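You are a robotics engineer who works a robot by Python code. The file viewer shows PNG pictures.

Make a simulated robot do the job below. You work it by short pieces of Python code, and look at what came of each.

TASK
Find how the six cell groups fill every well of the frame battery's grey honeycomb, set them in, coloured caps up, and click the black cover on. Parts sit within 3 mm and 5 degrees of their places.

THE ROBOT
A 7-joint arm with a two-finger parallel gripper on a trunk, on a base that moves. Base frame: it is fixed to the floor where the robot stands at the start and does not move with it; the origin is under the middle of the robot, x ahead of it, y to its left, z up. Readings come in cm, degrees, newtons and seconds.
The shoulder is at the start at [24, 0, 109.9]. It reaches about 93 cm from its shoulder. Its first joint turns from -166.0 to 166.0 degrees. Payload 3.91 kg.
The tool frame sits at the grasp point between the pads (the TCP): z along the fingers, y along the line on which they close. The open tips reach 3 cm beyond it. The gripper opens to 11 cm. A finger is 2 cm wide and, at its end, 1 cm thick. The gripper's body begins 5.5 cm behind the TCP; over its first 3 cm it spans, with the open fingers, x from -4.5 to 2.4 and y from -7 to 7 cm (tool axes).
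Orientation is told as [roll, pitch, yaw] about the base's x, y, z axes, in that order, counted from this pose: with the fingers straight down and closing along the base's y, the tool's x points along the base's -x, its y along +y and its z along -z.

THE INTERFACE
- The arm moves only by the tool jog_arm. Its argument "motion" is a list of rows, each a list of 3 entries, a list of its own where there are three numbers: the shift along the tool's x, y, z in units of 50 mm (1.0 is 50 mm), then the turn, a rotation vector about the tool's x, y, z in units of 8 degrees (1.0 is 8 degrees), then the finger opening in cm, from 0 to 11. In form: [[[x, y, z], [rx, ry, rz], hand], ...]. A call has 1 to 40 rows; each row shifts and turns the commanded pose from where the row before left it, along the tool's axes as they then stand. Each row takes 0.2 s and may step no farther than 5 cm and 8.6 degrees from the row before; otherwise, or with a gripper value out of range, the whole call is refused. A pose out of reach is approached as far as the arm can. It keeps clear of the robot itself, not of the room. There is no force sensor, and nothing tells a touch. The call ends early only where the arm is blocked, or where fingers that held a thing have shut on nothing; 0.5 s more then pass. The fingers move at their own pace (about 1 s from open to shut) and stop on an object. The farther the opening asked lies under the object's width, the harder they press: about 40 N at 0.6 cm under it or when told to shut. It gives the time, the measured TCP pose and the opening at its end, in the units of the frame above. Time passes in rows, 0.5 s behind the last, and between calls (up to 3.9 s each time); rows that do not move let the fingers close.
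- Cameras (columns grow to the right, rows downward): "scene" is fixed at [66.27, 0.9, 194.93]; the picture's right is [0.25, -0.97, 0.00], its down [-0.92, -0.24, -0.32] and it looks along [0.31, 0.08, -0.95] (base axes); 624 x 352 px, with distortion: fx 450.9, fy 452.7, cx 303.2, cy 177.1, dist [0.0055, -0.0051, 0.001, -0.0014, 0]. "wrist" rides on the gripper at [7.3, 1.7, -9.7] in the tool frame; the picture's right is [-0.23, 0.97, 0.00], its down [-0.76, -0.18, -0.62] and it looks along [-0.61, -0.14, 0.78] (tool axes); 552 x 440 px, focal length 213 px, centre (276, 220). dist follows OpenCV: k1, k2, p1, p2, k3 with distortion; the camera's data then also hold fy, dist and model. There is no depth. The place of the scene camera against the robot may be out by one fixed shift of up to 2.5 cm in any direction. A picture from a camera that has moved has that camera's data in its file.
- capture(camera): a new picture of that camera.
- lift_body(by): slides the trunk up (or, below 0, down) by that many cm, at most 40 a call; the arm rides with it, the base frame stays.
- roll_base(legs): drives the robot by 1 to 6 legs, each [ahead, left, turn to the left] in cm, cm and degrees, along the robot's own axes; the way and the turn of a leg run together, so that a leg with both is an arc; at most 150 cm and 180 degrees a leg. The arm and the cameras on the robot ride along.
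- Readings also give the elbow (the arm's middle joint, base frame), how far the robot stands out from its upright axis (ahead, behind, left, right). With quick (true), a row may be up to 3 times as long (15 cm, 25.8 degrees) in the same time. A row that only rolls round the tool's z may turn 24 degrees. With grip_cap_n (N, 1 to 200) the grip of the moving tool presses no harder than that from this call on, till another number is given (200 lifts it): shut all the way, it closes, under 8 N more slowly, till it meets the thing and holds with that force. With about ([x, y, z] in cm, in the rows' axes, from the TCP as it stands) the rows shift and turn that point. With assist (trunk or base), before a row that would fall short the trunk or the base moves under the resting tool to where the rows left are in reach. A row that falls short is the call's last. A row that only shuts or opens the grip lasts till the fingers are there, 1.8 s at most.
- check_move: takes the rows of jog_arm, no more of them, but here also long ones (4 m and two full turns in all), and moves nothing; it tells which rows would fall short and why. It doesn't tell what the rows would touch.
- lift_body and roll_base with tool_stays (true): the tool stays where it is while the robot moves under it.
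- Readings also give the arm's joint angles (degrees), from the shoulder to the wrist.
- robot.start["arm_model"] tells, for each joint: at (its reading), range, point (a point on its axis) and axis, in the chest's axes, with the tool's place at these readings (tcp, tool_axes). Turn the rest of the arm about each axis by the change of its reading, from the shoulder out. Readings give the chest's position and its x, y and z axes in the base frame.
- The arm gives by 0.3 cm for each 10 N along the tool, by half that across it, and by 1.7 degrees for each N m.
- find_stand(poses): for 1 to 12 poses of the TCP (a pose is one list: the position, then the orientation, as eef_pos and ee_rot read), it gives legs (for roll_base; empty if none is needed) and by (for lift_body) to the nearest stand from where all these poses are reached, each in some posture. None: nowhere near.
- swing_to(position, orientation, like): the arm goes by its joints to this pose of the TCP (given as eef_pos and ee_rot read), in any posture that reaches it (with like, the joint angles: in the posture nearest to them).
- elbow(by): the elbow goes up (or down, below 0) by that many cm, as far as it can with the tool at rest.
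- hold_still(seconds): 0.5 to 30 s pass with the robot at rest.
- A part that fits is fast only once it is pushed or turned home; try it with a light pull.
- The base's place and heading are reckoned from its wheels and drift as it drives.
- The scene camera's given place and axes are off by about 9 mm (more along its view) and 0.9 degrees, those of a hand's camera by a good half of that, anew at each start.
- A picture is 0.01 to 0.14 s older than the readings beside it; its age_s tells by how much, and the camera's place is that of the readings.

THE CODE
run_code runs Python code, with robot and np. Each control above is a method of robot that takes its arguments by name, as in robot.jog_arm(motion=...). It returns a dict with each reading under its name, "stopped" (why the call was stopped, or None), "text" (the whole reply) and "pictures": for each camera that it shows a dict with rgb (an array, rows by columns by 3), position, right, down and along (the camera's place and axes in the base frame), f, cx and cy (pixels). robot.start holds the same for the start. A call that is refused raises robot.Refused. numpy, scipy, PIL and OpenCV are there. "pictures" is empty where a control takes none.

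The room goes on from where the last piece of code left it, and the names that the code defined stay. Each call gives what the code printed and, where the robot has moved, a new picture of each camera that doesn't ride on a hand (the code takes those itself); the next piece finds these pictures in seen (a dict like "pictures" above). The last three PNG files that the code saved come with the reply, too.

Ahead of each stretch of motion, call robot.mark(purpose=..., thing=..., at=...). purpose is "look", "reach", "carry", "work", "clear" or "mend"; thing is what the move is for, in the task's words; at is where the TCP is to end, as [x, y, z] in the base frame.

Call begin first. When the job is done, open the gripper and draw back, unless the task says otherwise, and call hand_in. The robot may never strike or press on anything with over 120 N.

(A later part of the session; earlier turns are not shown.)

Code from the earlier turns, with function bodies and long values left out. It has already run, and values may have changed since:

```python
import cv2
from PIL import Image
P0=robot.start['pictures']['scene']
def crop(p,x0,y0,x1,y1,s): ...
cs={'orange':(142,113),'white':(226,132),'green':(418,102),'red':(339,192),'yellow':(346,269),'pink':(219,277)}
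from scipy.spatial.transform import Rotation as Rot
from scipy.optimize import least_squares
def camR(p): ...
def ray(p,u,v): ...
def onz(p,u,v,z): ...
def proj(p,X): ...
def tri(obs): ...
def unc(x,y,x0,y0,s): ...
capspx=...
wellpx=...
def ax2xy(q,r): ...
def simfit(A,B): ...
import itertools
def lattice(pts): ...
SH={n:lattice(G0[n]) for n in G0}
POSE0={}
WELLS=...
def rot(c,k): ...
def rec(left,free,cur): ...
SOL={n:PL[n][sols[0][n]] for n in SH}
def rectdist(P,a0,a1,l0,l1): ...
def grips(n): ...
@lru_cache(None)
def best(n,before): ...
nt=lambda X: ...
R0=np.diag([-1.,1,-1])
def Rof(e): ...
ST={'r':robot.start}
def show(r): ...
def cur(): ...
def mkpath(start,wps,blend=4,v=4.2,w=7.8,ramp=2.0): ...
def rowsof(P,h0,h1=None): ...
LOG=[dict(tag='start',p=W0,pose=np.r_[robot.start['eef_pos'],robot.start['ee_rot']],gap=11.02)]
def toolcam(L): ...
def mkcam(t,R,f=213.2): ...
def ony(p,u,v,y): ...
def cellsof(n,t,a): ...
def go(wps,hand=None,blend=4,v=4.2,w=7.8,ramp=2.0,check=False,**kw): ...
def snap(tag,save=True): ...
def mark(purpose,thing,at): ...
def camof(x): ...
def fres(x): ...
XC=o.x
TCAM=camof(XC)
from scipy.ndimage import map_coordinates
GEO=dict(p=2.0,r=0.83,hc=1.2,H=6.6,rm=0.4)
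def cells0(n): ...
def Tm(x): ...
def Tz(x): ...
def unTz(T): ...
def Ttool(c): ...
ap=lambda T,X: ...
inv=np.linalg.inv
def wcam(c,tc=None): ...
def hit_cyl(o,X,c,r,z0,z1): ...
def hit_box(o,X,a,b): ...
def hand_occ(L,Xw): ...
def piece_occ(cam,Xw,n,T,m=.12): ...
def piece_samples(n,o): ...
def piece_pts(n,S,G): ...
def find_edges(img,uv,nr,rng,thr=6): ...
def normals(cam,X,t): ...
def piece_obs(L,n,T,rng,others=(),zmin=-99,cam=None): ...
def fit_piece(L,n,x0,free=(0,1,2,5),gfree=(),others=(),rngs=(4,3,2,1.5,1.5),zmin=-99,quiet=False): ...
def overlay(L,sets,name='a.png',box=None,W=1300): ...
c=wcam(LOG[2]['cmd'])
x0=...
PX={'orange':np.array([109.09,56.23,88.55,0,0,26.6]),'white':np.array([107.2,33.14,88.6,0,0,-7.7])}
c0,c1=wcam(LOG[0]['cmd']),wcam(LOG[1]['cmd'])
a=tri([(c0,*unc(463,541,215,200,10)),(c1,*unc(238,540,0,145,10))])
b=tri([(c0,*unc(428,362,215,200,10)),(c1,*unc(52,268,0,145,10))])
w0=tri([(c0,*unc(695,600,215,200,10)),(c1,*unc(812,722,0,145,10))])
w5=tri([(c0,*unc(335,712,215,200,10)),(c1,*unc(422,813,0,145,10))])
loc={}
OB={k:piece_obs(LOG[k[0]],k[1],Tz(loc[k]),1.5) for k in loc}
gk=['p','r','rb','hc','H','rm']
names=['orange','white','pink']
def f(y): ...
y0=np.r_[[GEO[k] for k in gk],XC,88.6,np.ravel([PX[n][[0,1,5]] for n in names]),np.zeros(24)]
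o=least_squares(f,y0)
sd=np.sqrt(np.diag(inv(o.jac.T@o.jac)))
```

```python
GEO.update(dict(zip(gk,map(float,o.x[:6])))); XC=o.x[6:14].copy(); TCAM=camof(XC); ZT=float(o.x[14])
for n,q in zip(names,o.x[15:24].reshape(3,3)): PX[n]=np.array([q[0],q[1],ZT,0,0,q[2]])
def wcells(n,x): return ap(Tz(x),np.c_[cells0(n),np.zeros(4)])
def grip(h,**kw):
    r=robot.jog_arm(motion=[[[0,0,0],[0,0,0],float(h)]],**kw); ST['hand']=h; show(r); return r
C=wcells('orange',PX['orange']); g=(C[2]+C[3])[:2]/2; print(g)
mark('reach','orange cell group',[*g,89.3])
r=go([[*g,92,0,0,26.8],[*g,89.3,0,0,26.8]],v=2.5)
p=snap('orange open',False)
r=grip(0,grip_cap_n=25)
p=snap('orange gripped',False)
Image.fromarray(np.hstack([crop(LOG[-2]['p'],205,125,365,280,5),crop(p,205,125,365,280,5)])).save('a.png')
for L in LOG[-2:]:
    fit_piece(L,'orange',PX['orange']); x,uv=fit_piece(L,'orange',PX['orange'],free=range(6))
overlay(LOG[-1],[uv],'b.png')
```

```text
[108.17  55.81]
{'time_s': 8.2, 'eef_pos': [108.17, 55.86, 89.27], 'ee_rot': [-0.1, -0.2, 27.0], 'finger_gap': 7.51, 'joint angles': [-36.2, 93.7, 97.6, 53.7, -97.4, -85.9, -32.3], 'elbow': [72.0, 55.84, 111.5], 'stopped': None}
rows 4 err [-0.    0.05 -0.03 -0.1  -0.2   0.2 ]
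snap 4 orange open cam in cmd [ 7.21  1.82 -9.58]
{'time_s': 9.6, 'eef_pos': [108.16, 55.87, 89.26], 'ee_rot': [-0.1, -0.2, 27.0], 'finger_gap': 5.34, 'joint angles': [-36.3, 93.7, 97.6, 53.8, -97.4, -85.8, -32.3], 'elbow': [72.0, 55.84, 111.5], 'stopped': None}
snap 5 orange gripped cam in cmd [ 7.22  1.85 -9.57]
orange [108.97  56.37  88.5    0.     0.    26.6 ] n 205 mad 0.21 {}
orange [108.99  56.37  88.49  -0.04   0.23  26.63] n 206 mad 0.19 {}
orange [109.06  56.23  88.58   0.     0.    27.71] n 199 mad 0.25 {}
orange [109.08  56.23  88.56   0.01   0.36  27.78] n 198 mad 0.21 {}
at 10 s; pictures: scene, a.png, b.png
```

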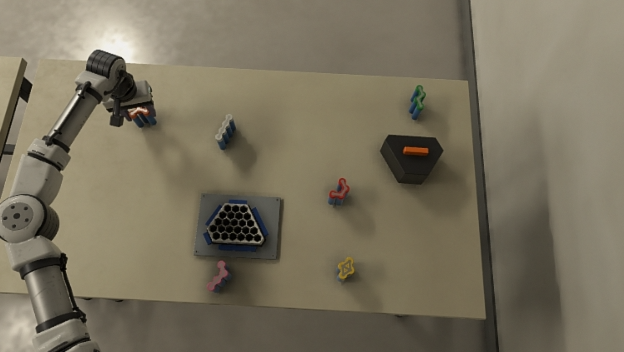

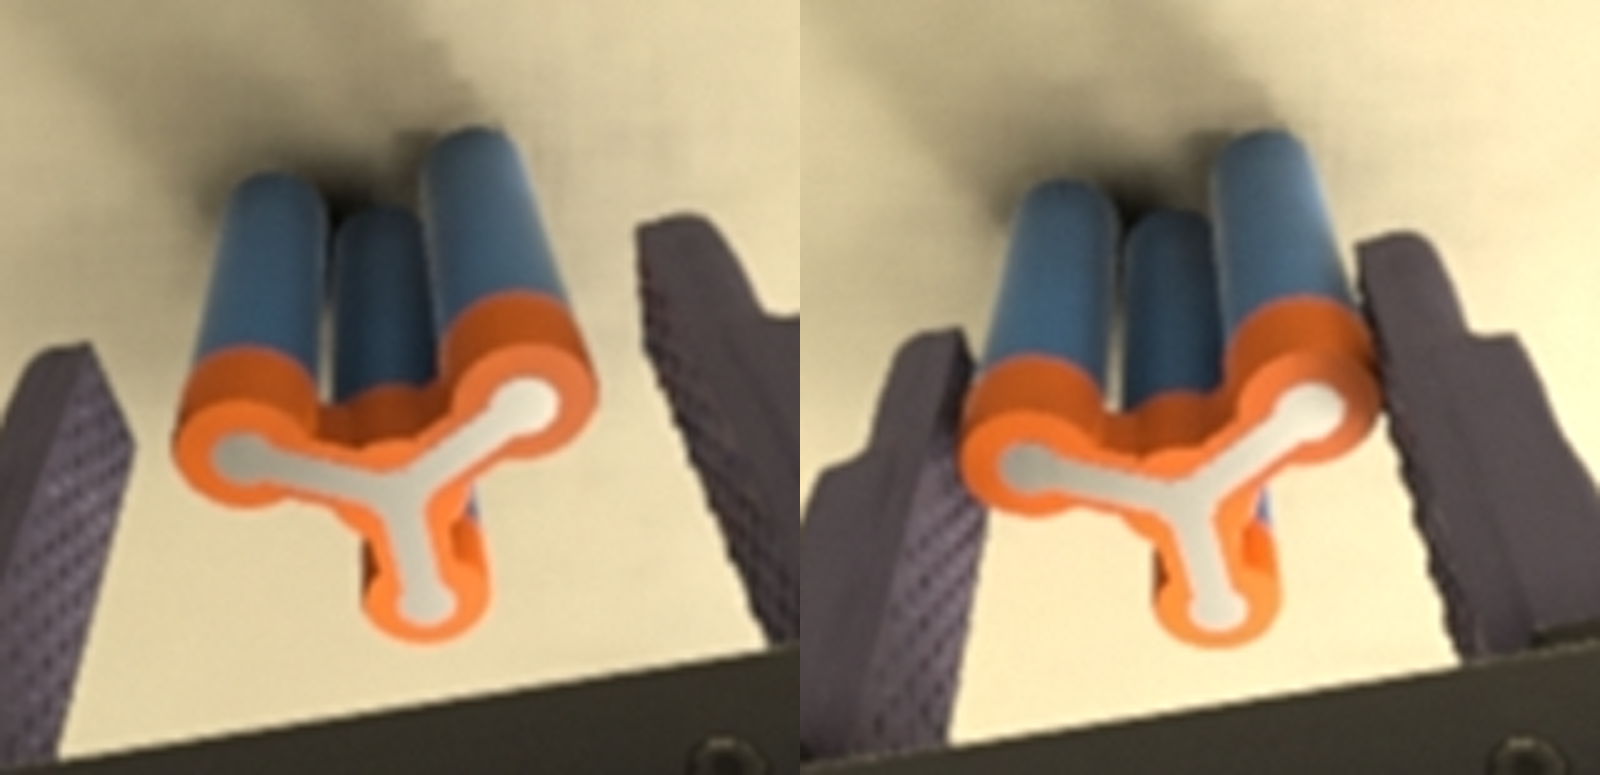

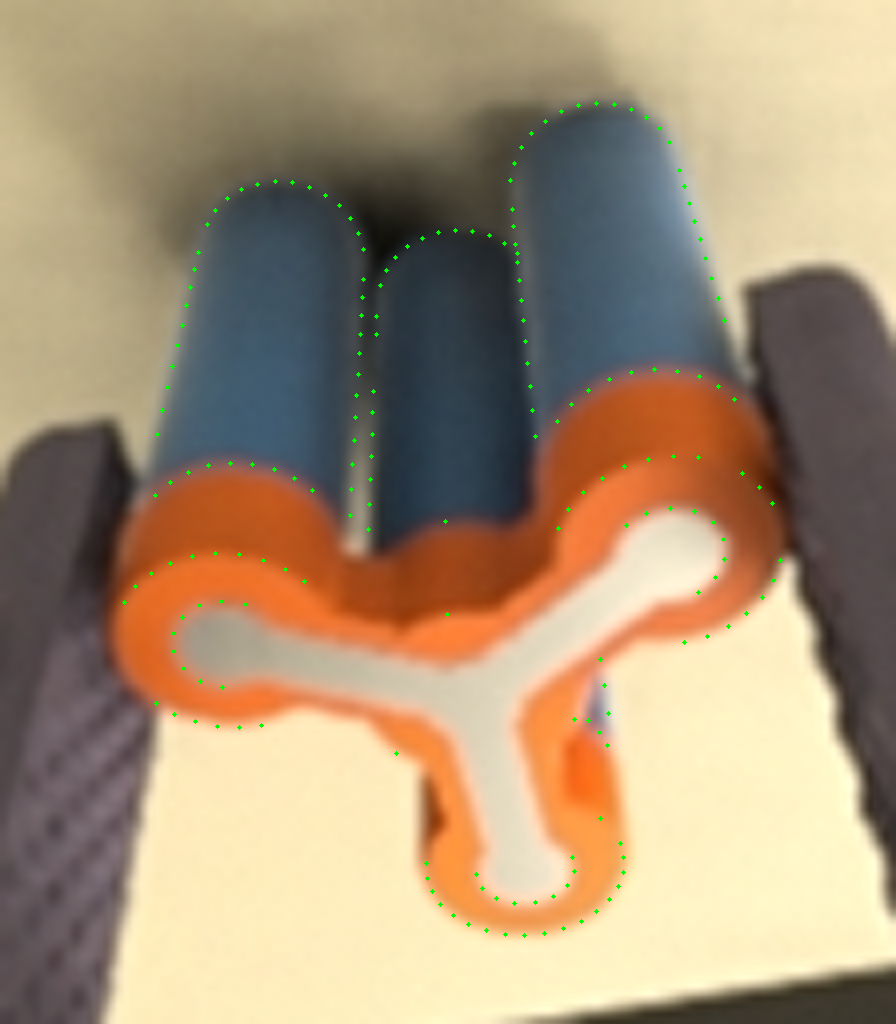

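```python
HX=np.array([82.6,26.5,85.7,0,0,-77.5])
INH=inv(Ttool(ST['cmd']))@Tz(x)
def target_T(n,dz,alt=0,HX_=None):
    "piece pose with its cell bottoms dz above the honeycomb's top"
    k,c=SOL[n][alt]; return Tz(HX if HX_ is None else HX_)@Tz([*(GEO['p']*ax2xy(*c[0])),GEO['H']+dz,0,0,60*k])
def cmd_of(T,near):
    e=Rot.from_matrix(T[:3,:3]@R0.T).as_euler('xyz',degrees=True); e[2]=near+(e[2]-near+180)%360-180; return np.r_[T[:3,3],e]
c=cmd_of(target_T('orange',4.5)@inv(INH),0); c[3:5]=0; print(c)
mark('carry','orange cell group',c)
up=ST['cmd'].copy(); up[2]=99
r=go([up,c],blend=6)
p=snap('orange over wells')
```

```text
[ 85.94  23.67  97.8    0.     0.   -18.48]
{'time_s': 11.9, 'eef_pos': [96.38, 38.51, 98.41], 'ee_rot': [0.2, -0.1, 2.6], 'finger_gap': 2.07, 'joint angles': [-46.6, 105.0, 89.6, 98.7, -104.7, -88.2, -42.8], 'elbow': [66.7, 59.31, 119.47], 'stopped': 'stopped in row 9: the held thing left the tool; the commanded pose is now the measured one'}
rows 14 err [10.44 14.84  0.61  0.2  -0.1  21.08]
snap 6 orange over wells cam in cmd [  2.32  16.37 -10.22]
at 12 s; pictures: scene, w6.png
```

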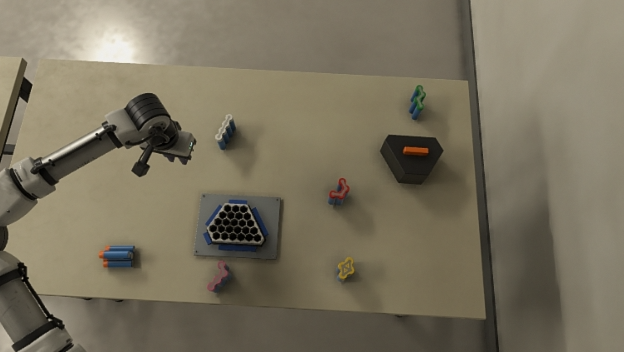

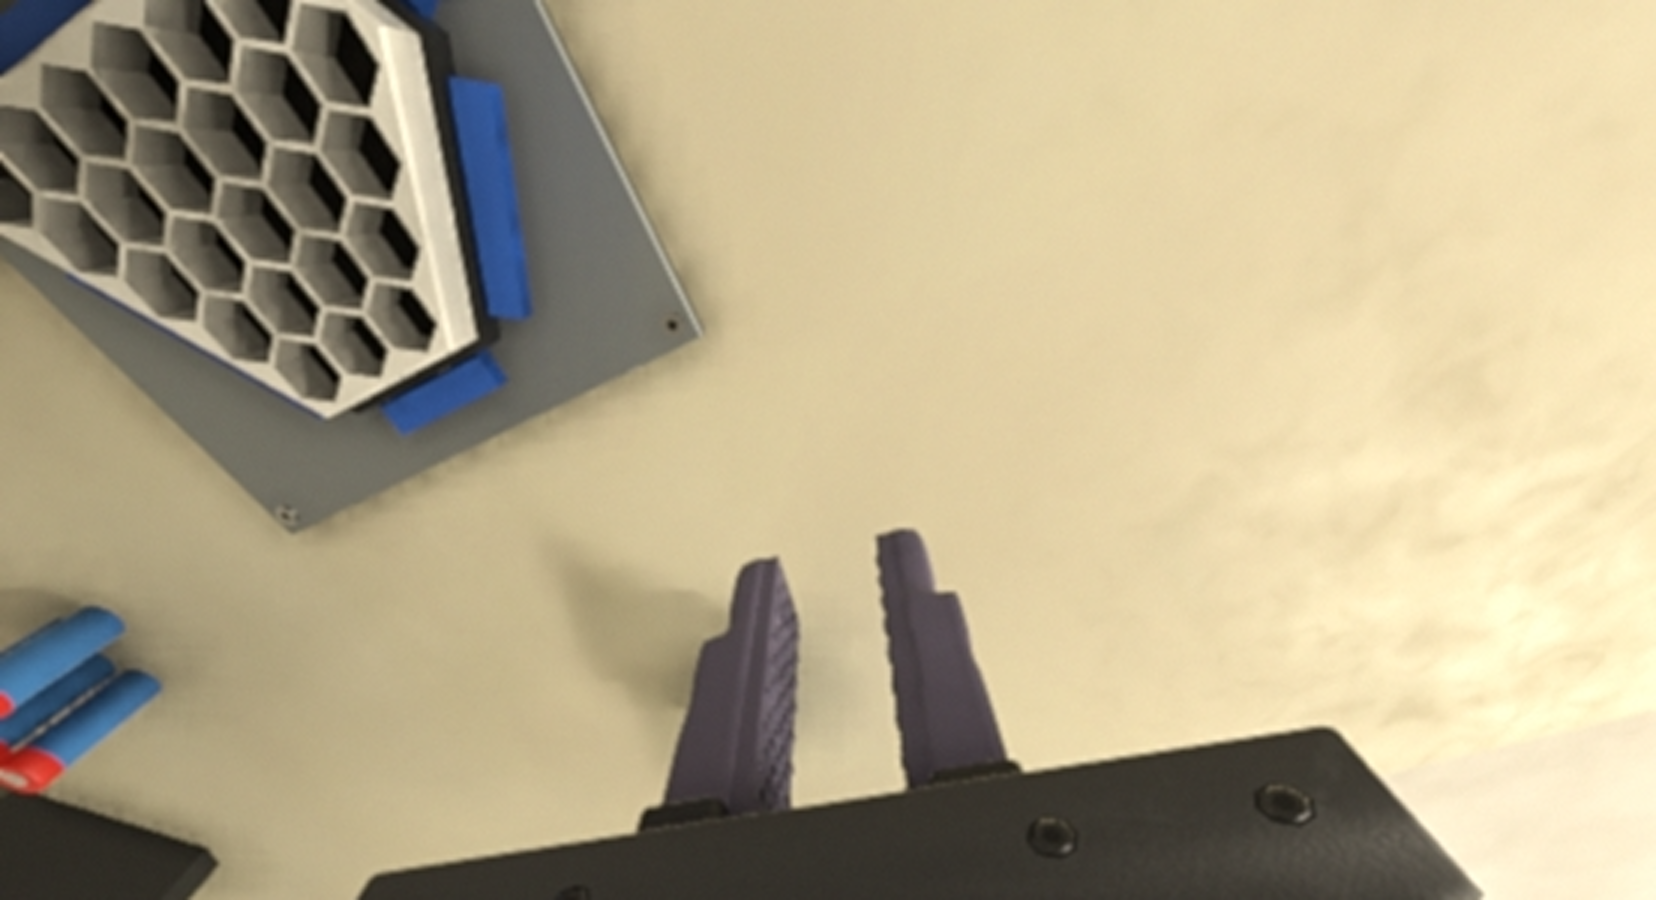

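```python
ST['cmd']=cur(); LOG[6]['cmd']=cur(); ST['hand']=2.07
S6=seen['scene']
Image.fromarray(crop(S6,85,230,155,285,16)).save('a.png')
d=np.abs(S6['rgb'].astype(int)-P0['rgb']).sum(2); Image.fromarray(np.clip(d*2,0,255).astype(np.uint8)).resize((1248,704)).save('b.png')
# honeycomb: ridges of the inner walls
DIRS=[(1,0),(0,1),(-1,1)]
WALLS=[(a,(a[0]+d_[0],a[1]+d_[1])) for a in WELLS for d_ in DIRS if (a[0]+d_[0],a[1]+d_[1]) in WELLS]
HS=[];HT=[]
for a,b in WALLS:
    A,B=ax2xy(*a),ax2xy(*b); t=np.array([-(B-A)[1],(B-A)[0]])
    for s in (-.12,0,.12): HS.append(np.r_[(A+B)/2+s*t,0]); HT.append(np.r_[t,0])
HS=np.array(HS);HT=np.array(HT)
def find_ridges(img,uv,nr,rng):
    s=np.arange(-rng-1.5,rng+1.51,.25); Q=uv[:,None]+s[None,:,None]*nr[:,None]
    I=map_coordinates((img.astype(float).mean(2)/255)**2.2*255,[Q[...,1],Q[...,0]],order=3,mode='nearest')
    g=2*I[:,6:-6]-I[:,12:]-I[:,:-12]; s=s[6:-6]; j=np.argmax(g,1); out=np.zeros(len(uv)); ok=np.zeros(len(uv),bool)
    for i,k in enumerate(j):
        if 0<k<len(s)-1 and g[i,k]>8:
            a,b,c=g[i,k-1:k+2]; out[i]=s[k]+.125*(a-c)/(a-2*b+c-1e-9); ok[i]=True
    return uv+out[:,None]*nr,ok
def comb_obs(L,T,rng,others=()):
    cam=wcam(L['cmd']); Xw=ap(T,HS*GEO['p']); v=~hand_occ(L,Xw)
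    for m,To in others: v&=~piece_occ(cam,Xw,m,To,.2)
    I=np.where(v)[0]; uv,nr=normals(cam,Xw[I],HT[I]@T[:3,:3].T); e,ok=find_ridges(L['p']['rgb'],uv,nr,rng); return I[ok],e[ok],nr[ok]
def fit_comb(L,x0,free=(0,1,2,5),others=(),rngs=(4,3,2,1.5)):
    x=np.array(x0,float); cam=wcam(L['cmd']); free=list(free)
    for rng in rngs:
        I,e,nr=comb_obs(L,Tz(x),rng,others)
        def f(y):
            xx=x.copy(); xx[free]=y; return ((proj(cam,ap(Tz(xx),HS[I]*GEO['p']))-e)*nr).sum(1)
        o=least_squares(f,x[free],loss='soft_l1',f_scale=.3); x[free]=o.x
    print('comb',x,'n',len(I),'mad',np.median(abs(o.fun)).round(2)); return x,proj(cam,ap(Tz(x),HS[I]*GEO['p']))
cam=wcam(LOG[6]['cmd']); kk={(-1,4):(400,317),(1,4):(306,369),(-1,1):(335,57),(3,2):(162,283),(2,1):(170,168),(3,0):(85,112)}
o=least_squares(lambda y:(proj(cam,ap(Tz([*y[:3],0,0,y[3]]),[[*(GEO['p']*ax2xy(*k)),0] for k in kk]))-[unc(*v,0,0,3) for v in kk.values()]).ravel(),HX[[0,1,2,5]]); print(o.x,o.fun)
HX,uv=fit_comb(LOG[6],[*o.x[:3],0,0,o.x[3]]); fit_comb(LOG[6],HX,range(6))
overlay(LOG[6],[uv],'c.png',box=[0,0,180,150])
```

```text
[ 82.9   26.33  85.54 -78.05] [-0.02 -0.18 -0.02 -0.11 -0.13 -0.08 -0.53  0.07  1.05  0.45 -0.38 -0.18]
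comb [ 82.95  26.44  85.7    0.     0.   -77.85] n 158 mad 0.05
comb [ 82.95  26.45  85.71   0.04   0.05 -77.86] n 157 mad 0.05
at 12 s; pictures: a.png, b.png, c.png
```

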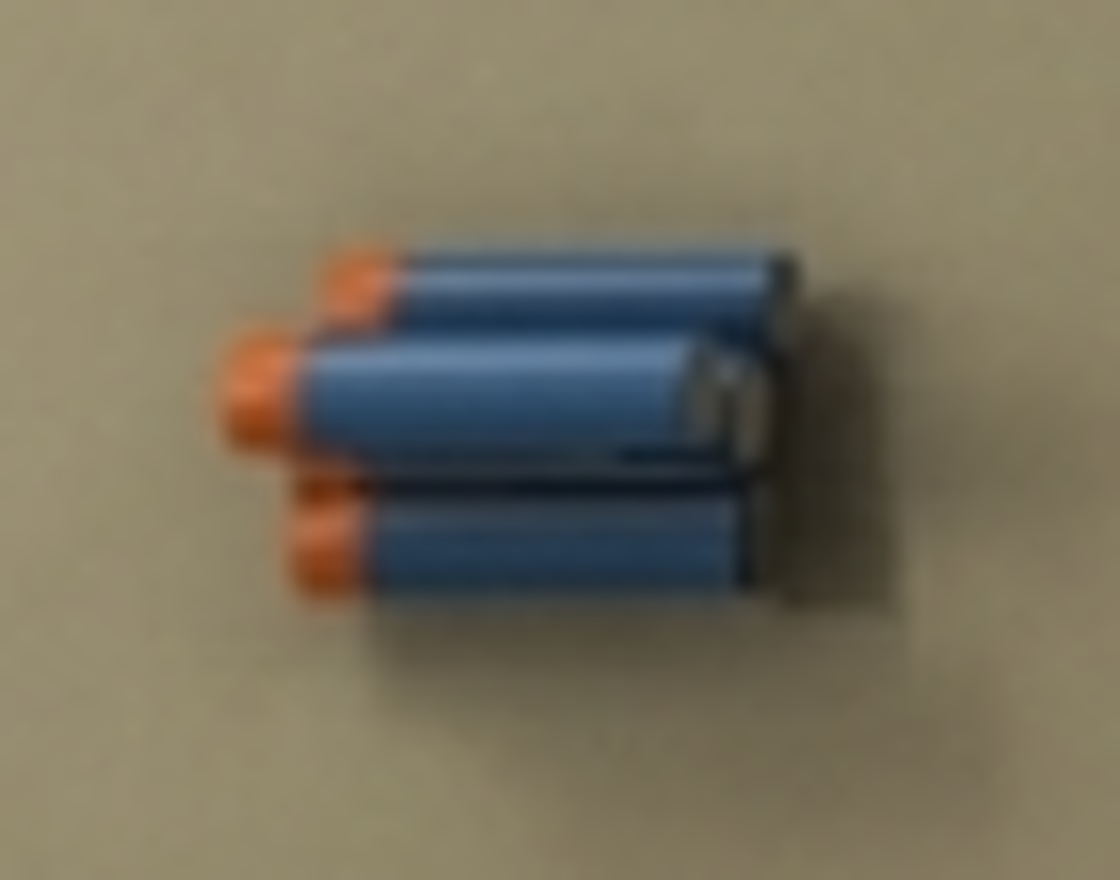

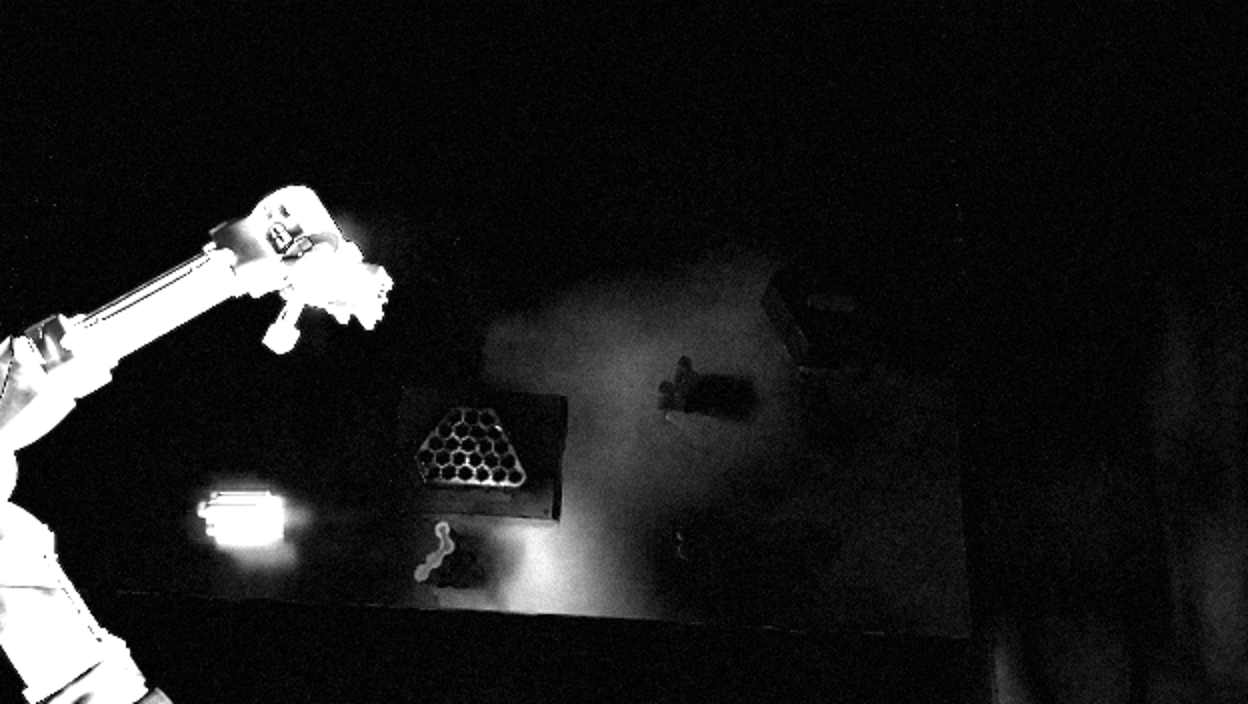

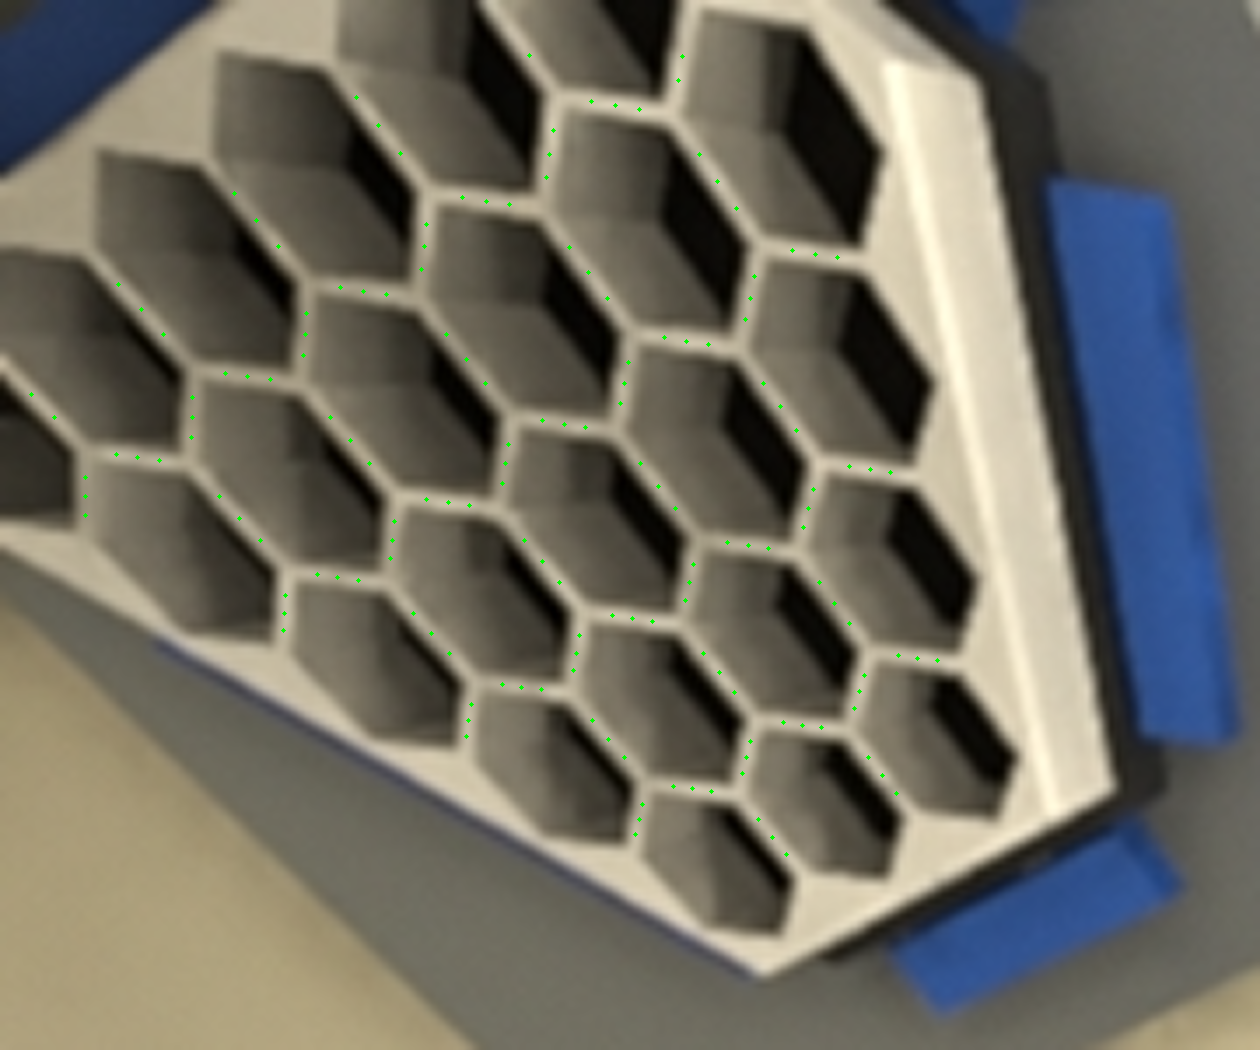

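```python
A3=[];A2=[]
for n in names:
    for X,(x_,y_) in zip(wcells(n,PX[n]),capspx[n]): A3.append(X); A2.append(unc(x_,y_,cs[n][0]-25,cs[n][1]-25,10))
for k in wellpx: A3.append(ap(Tz(HX),[*(GEO['p']*ax2xy(*k)),0])[0]); A2.append(unc(*wellpx[k],185,185,10))
A3=np.array(A3);A2=np.array(A2)
def scam(y):
    R=Rot.from_rotvec(np.radians(y[3:])).as_matrix()@camR(P0); return {**P0,'position':P0['position']+y[:3],'right':R[:,0],'down':R[:,1],'along':R[:,2]}
o=least_squares(lambda y:np.r_[(proj(scam(y),A3)-A2).ravel()/.5,y[:3]/1.5,y[3:]/.7],np.zeros(6)); print(o.x,np.abs(o.fun).mean()*.5); SC=scam(o.x)
for n in ['yellow','red','green']:
    Q=np.array([onz(SC,*unc(x_,y_,cs[n][0]-25,cs[n][1]-25,10),ZT) for x_,y_ in capspx[n]]); s_,a,t,e=simfit(cells0(n),Q); PX[n]=np.r_[t,ZT,0,0,a]; print(n,PX[n],s_)
ZB=ZT-GEO['H']; zt=ZB+.9+1.5*2.04
a=onz(SC,*unc(243,392,85,230,16),zt); b=onz(SC,*unc(715,395,85,230,16),zt); print(a,b,np.linalg.norm(a-b)); ang=np.degrees(np.arctan2(*(a-b)[1::-1])); print(ang)
def Tlie(x,y,z,ang):
    zz=np.array([np.cos(np.radians(ang)),np.sin(np.radians(ang)),0]); xx=np.array([0,0,1.]); T=np.eye(4); T[:3,:3]=np.c_[xx,np.cross(zz,xx),zz]; T[:3,3]=[x,y,z]; return T
TL=Tlie(a[0],a[1],zt-2.04,ang)
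ph=np.radians(30); GRIP_O=np.eye(4); zz=np.array([-np.sin(ph),0,-np.cos(ph)]); xx=np.array([np.cos(ph),0,-np.sin(ph)])
GRIP_O[:3,:3]=np.c_[xx,np.cross(zz,xx),zz]; GRIP_O[:3,3]=np.array([2.04,0,-1.0])-zz*1.1
cg=cmd_of(TL@GRIP_O,100); print(cg)
pre=cg.copy(); pre[:3]+=np.array([0,0,4.5])+TL[:3,2]*1.5
ci=cmd_of(target_T('orange',3,2)@GRIP_O,40); print(ci, SOL['orange'])
mid=(ST['cmd']+pre)/2; mid[2]=99
print(robot.check_move(motion=rowsof(mkpath(ST['cmd'],[mid,pre,cg],blend=[15,1]),2.07,4))['text'])
up=cg.copy(); up[2]+=8
print(robot.check_move(motion=rowsof(mkpath(ST['cmd'],[mid,pre,cg,up,ci],blend=[15,1,.1,3],v=8,w=15),2.07,4))['text'])
```

```text
[ 0.79 -0.3   0.76 -0.3  -0.05  0.09] 0.2130602744200331
yellow [81.31 -5.72 88.5   0.    0.   18.34] 1.0712428578948077
red [ 99.92   1.25  88.5    0.     0.   -82.48] 1.0178792952288256
green [129.44 -15.71  88.5    0.     0.    33.19] 1.0243465120349045
[71.4  52.17 85.58] [73.17 45.27 85.58] 7.124505653134926
104.42344212464786
[ 71.41  52.12  86.13  -0.    60.   104.42]
[ 85.29  21.5   95.52   0.   -30.    42.15] [(1, [(1, 2), (1, 3), (0, 2), (2, 1)]), (3, [(1, 2), (0, 2), (2, 1), (1, 3)]), (5, [(1, 2), (2, 1), (1, 3), (0, 2)])]
every row is in reach
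every row is in reach
at 13 s; pictures: scene
```

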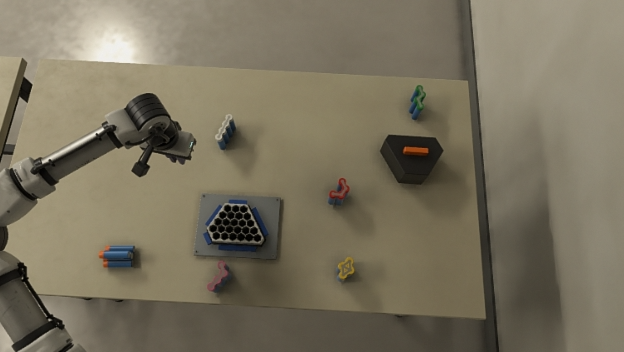

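```python
def go(wps,hand=None,blend=4,v=4.2,w=7.8,ramp=2.0,check=False,**kw):
    P=mkpath(ST['cmd'],wps,blend,v,w,ramp); rows=rowsof(P,ST['hand'],hand)
    c=robot.check_move(motion=rows)['text']
    if check or 'every row' not in c:
        print(len(rows),c)
        if check: return None
        raise RuntimeError('not in reach')
    r=robot.jog_arm(motion=rows,**kw); ST['cmd']=P[-1].copy()
    if hand is not None: ST['hand']=hand
    show(r); e=cur()-ST['cmd']; e[3:]=(e[3:]+180)%360-180; print('rows',len(rows),'err',e)
    if r['stopped']: ST['cmd']=ST['cmd']+e; raise RuntimeError(r['stopped'])
    return r
mark('mend','orange cell group',pre)
r=go([mid,pre],hand=3.6,blend=15)
p=snap('orange lying')
```

```text
{'time_s': 16.5, 'eef_pos': [71.07, 53.83, 90.61], 'ee_rot': [-0.2, 59.9, 104.3], 'finger_gap': 3.62, 'joint angles': [-106.5, 85.9, 100.7, 112.9, -142.9, -77.2, -87.7], 'elbow': [31.47, 64.63, 106.48], 'stopped': None}
rows 18 err [ 0.03  0.25 -0.02 -0.2  -0.1  -0.12]
snap 7 orange lying cam in cmd [ 7.12  1.65 -9.74]
at 17 s; pictures: scene, w7.png
```

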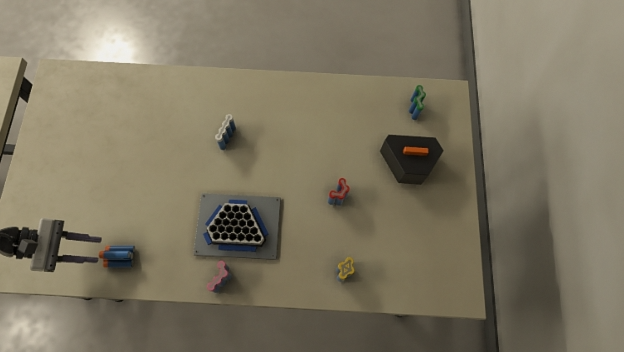

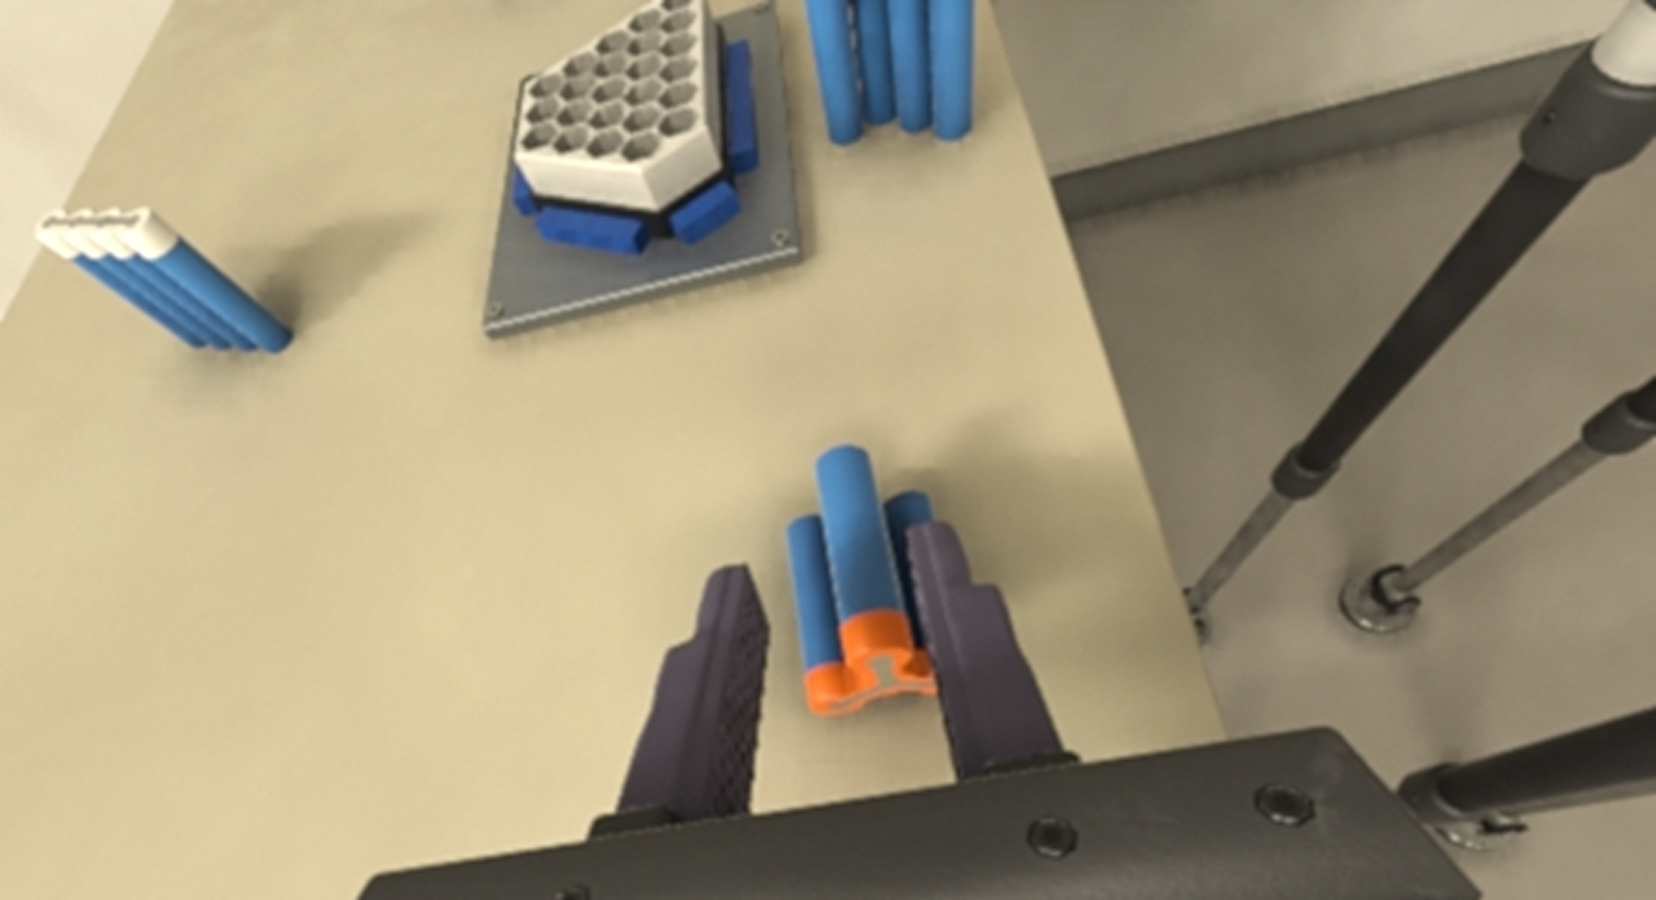

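```python
L=LOG[7]; cam=wcam(L['cmd'])
for u,v in [(1378,600),(1190,615),(1470,820)]:
    X=onz(cam,u/3,v/3,2); print(X,np.array(nt(X))-nt(np.array([21.72,26.67])))
X=onz(wcam(LOG[1]['cmd']),405/3,10/3,2); print(np.array(nt(X))-nt(np.array([21.72,26.67])))
def fit_gen(L,n,Tf,y0,rngs=(5,4,3,2,1.5,1.5),others=(),zmin=-99):
    y=np.array(y0,float); cam=wcam(L['cmd'])
    for rng in rngs:
        S,e,nr=piece_obs(L,n,Tf(y),rng,others,zmin); X=piece_pts(n,S,GEO)[0]
        o=least_squares(lambda y:((proj(cam,ap(Tf(y),X))-e)*nr).sum(1),y,loss='soft_l1',f_scale=.3); y=o.x
    print(n,y,len(S),np.median(abs(o.fun)).round(2)); return y,proj(cam,ap(Tf(y),X))
y,uv=fit_gen(L,'orange',lambda y:Tlie(*y),[*TL[:3,3],ang])
h_,uvh=fit_comb(L,HX,rngs=(2,1.5)); fit_piece(L,'white',PX['white'],rngs=(2,1.5))
overlay(L,[uv]); print(ZB+.9+1.01)
Image.fromarray(crop(L['p'],155,0,335,120,8)).save('b.png')
```

```text
[10.4   7.06  2.  ] [-15.1 -16.9]
[36.13 10.57  2.  ] [ 10.8 -18.7]
[ 4.38 38.72  2.  ] [-14.6  15.3]
[ 15.1 -16.2]
orange [ 70.92  51.72  83.61 106.13] 165 0.32
comb [ 82.62  26.82  85.93   0.     0.   -77.43] n 156 mad 0.13
white [107.51  33.06  88.5    0.     0.    -7.64] n 193 mad 0.32 {}
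83.53385269495591
at 17 s; pictures: a.png, b.png
```

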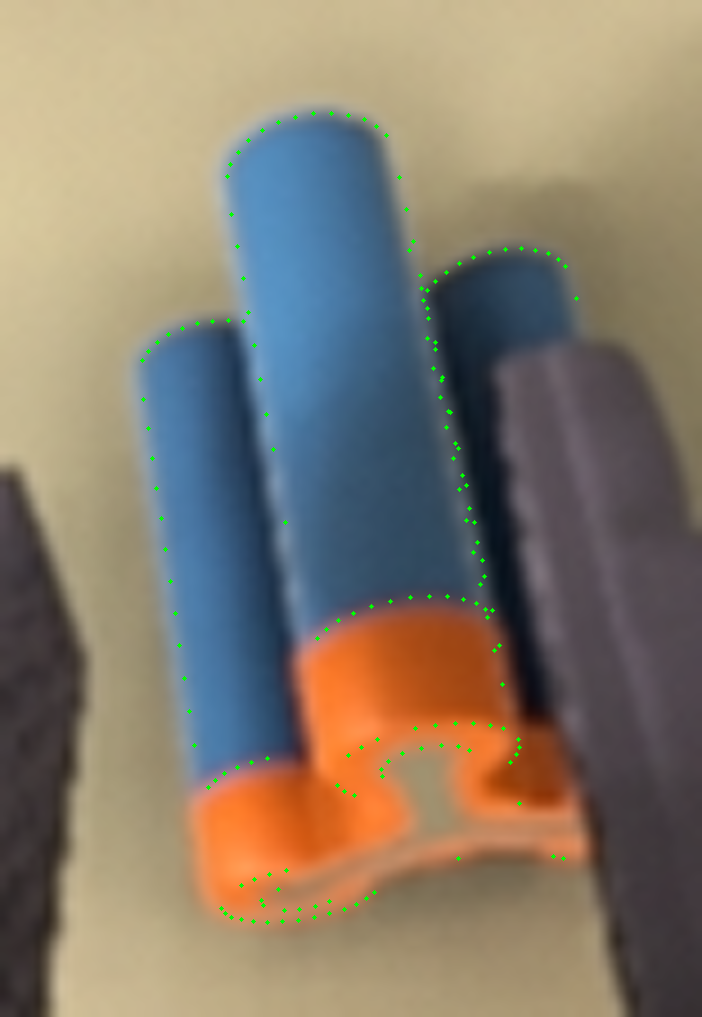

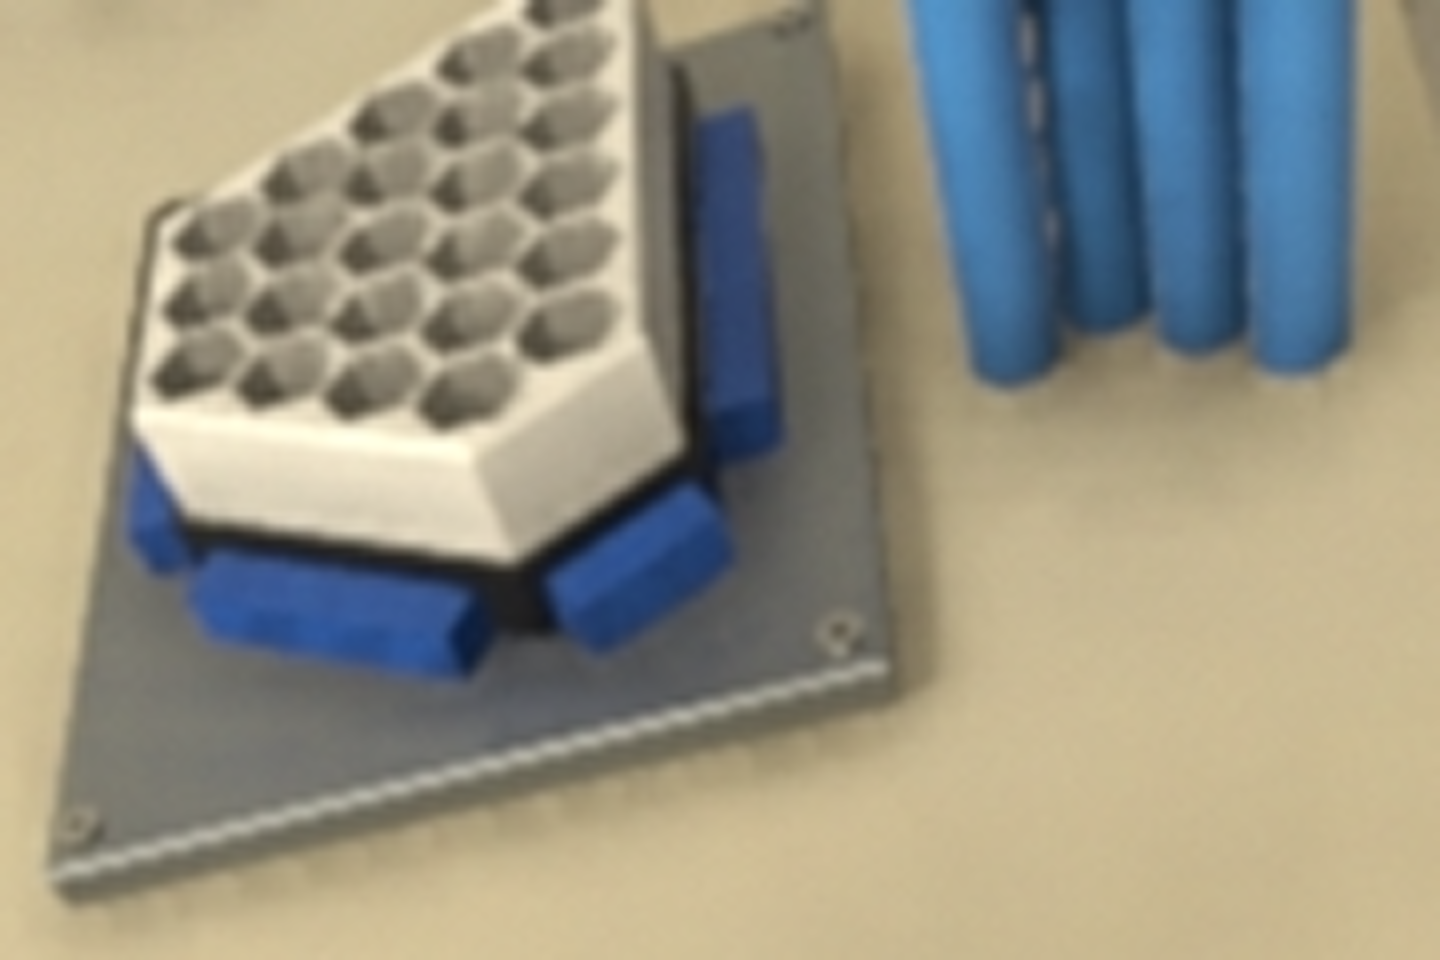

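```python
yl=y.copy()
loc[4,'orange']=fit_piece(LOG[4],'orange',PX['orange'],rngs=(2,1.5))[0]; loc[7,'white']=fit_piece(L,'white',PX['white'],rngs=(2,1.5))[0]; loc[7,'pink']=fit_piece(L,'pink',PX['pink'],rngs=(3,2,1.5))[0]
OB={k:piece_obs(LOG[k[0]],k[1],Tz(loc[k]),1.5) for k in loc}
CB={6:comb_obs(LOG[6],Tz(HX),1.5),7:comb_obs(L,Tz(h_),1.5)}
OL=piece_obs(L,'orange',Tlie(*yl),1.5)
rob=lambda d:d/np.sqrt(np.sqrt(1+(d/.3)**2))
def f(y):
    G=dict(zip(gk,y[:6])); xc=y[6:14]; tc=camof(xc); z=y[14]; pp=y[15:24].reshape(3,3); h=y[24:28]; l=y[28:31]; dv=y[31:].reshape(8,6)
    R=[fres(xc),(dv/np.array([[.4,.4,.1,.1,.1,.3]]+[[.1]*3+[.15]*3]*7)).ravel()]
    cams=[wcam(LOG[i]['cmd']+dv[i],tc) for i in range(8)]
    for (i,n),(S,e,nr) in OB.items():
        q=pp[names.index(n)]
        R.append(rob(((proj(cams[i],ap(Tz([q[0],q[1],z,0,0,q[2]]),piece_pts(n,S,G)[0]))-e)*nr).sum(1))/.8)
    for i,(I,e,nr) in CB.items(): R.append(rob(((proj(cams[i],ap(Tz([*h[:3],0,0,h[3]]),HS[I]*G['p']))-e)*nr).sum(1))/.4)
    S,e,nr=OL; R.append(rob(((proj(cams[7],ap(Tlie(l[0],l[1],z-G['H']+.9+G['p']/2,l[2]),piece_pts('orange',S,G)[0]))-e)*nr).sum(1))/.8)
    return np.concatenate(R)
y0=np.r_[[GEO[k] for k in gk],XC,ZT,np.ravel([PX[n][[0,1,5]] for n in names]),HX[[0,1,2,5]],yl[[0,1,3]],np.zeros(48)]
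o=least_squares(f,y0); sd=np.sqrt(np.diag(inv(o.jac.T@o.jac)))
print(o.x[:6].round(3).tolist(),sd[:6].round(3).tolist());print(o.x[6:15],sd[6:15]);print(o.x[15:31]);print(o.x[31:].reshape(8,6))
for L_ in LOG: print(L_['pose']-L_['cmd'])
```

```text
orange [108.97  56.37  88.5    0.     0.    26.59] n 204 mad 0.22 {}
white [107.51  33.06  88.5    0.     0.    -7.64] n 193 mad 0.32 {}
pink [ 70.89  22.81  88.8    0.     0.   -26.71] n 113 mad 0.14 {}
[2.022, 0.872, 0.903, 1.232, 6.839, 0.434] [0.009, 0.008, 0.006, 0.021, 0.03, 0.01]
[ 0.41 -0.2  -0.18 -0.39  0.07 -0.01  0.94  3.   88.53] [0.03 0.03 0.06 0.08 0.1  0.08 0.01 0.05 0.09]
[109.06  56.3   26.63 107.2   33.26  -8.26  70.93  22.74 -26.68  82.87  26.46  85.57 -77.86  70.98  51.73 105.93]
[[-0.36 -0.52 -0.02 -0.    0.02 -0.17]
 [-0.02  0.02 -0.03  0.06  0.04 -0.03]
 [ 0.01  0.01  0.06  0.03  0.06  0.05]
 [-0.04  0.05  0.03  0.07 -0.03 -0.02]
 [ 0.08 -0.07  0.05 -0.03 -0.06  0.01]
 [ 0.    0.   -0.    0.    0.   -0.  ]
 [-0.07  0.05 -0.04  0.04  0.07  0.09]
 [ 0.06 -0.02 -0.04 -0.03 -0.12 -0.07]]
[0. 0. 0. 0. 0. 0.]
[0. 0. 0. 0. 0. 0.]
[-0.05  0.13  0.02  0.    0.   -0.1 ]
[ 0.12  0.17 -0.02  0.   -0.1  -0.1 ]
[-0.    0.05 -0.03 -0.1  -0.2   0.2 ]
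[-0.01  0.06 -0.04 -0.1  -0.2   0.2 ]
[0. 0. 0. 0. 0. 0.]
[ 0.03  0.25 -0.02 -0.2  -0.1  -0.12]
at 17 s; pictures: none, as the robot has not moved
```

```python
GEO.update(dict(zip(gk,map(float,o.x[:6])))); XC=o.x[6:14].copy(); TCAM=camof(XC); ZT=float(o.x[14]); ZB=ZT-GEO['H']
for n,q in zip(names,o.x[15:24].reshape(3,3)): PX[n]=np.array([q[0],q[1],ZT,0,0,q[2]])
HX=np.r_[o.x[24:27],0,0,o.x[27]]
TL=Tlie(70.93,51.75,83.63,106.0)
cg=cmd_of(TL@GRIP_O,100); w1=cg.copy(); w1[2]+=2.5
mark('mend','orange cell group',cg)
r=go([w1,cg],v=2,blend=1.5)
snap('lying open',False); y,uv=fit_gen(LOG[-1],'orange',lambda y:Tlie(*y),[*TL[:3,3],106],rngs=(3,2,1.5,1.5))
overlay(LOG[-1],[uv],'a.png',box=[215,125,345,260])
if np.abs(y[:3]-TL[:3,3]).max()<.25:
    r=grip(0,grip_cap_n=18)
    snap('lying gripped',False); y,uv=fit_gen(LOG[-1],'orange',lambda y:TL@Tz(y),np.zeros(6),rngs=(3,2,1.5,1.5))
    overlay(LOG[-1],[uv],'b.png',box=[215,125,345,260])
```

```text
{'time_s': 17.8, 'eef_pos': [70.92, 51.71, 86.17], 'ee_rot': [0.0, 59.9, 106.0], 'finger_gap': 3.62, 'joint angles': [-107.3, 83.5, 106.2, 114.9, -138.9, -71.9, -86.7], 'elbow': [31.28, 64.11, 104.59], 'stopped': None}
rows 5 err [-0.02  0.01 -0.05  0.   -0.1   0.  ]
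snap 8 lying open cam in cmd [ 7.29  1.64 -9.79]
orange [ 71.09  51.79  83.56 105.35] 158 0.28
{'time_s': 19.4, 'eef_pos': [70.92, 51.71, 86.18], 'ee_rot': [-0.1, 59.9, 106.0], 'finger_gap': 1.85, 'joint angles': [-107.3, 83.5, 106.2, 114.9, -138.9, -71.9, -86.7], 'elbow': [31.28, 64.11, 104.59], 'stopped': None}
snap 9 lying gripped cam in cmd [ 7.3   1.66 -9.79]
orange [ 0.01  0.04 -0.01  0.26  0.18  0.64] 105 0.31
at 19 s; pictures: scene, a.png, b.png
```

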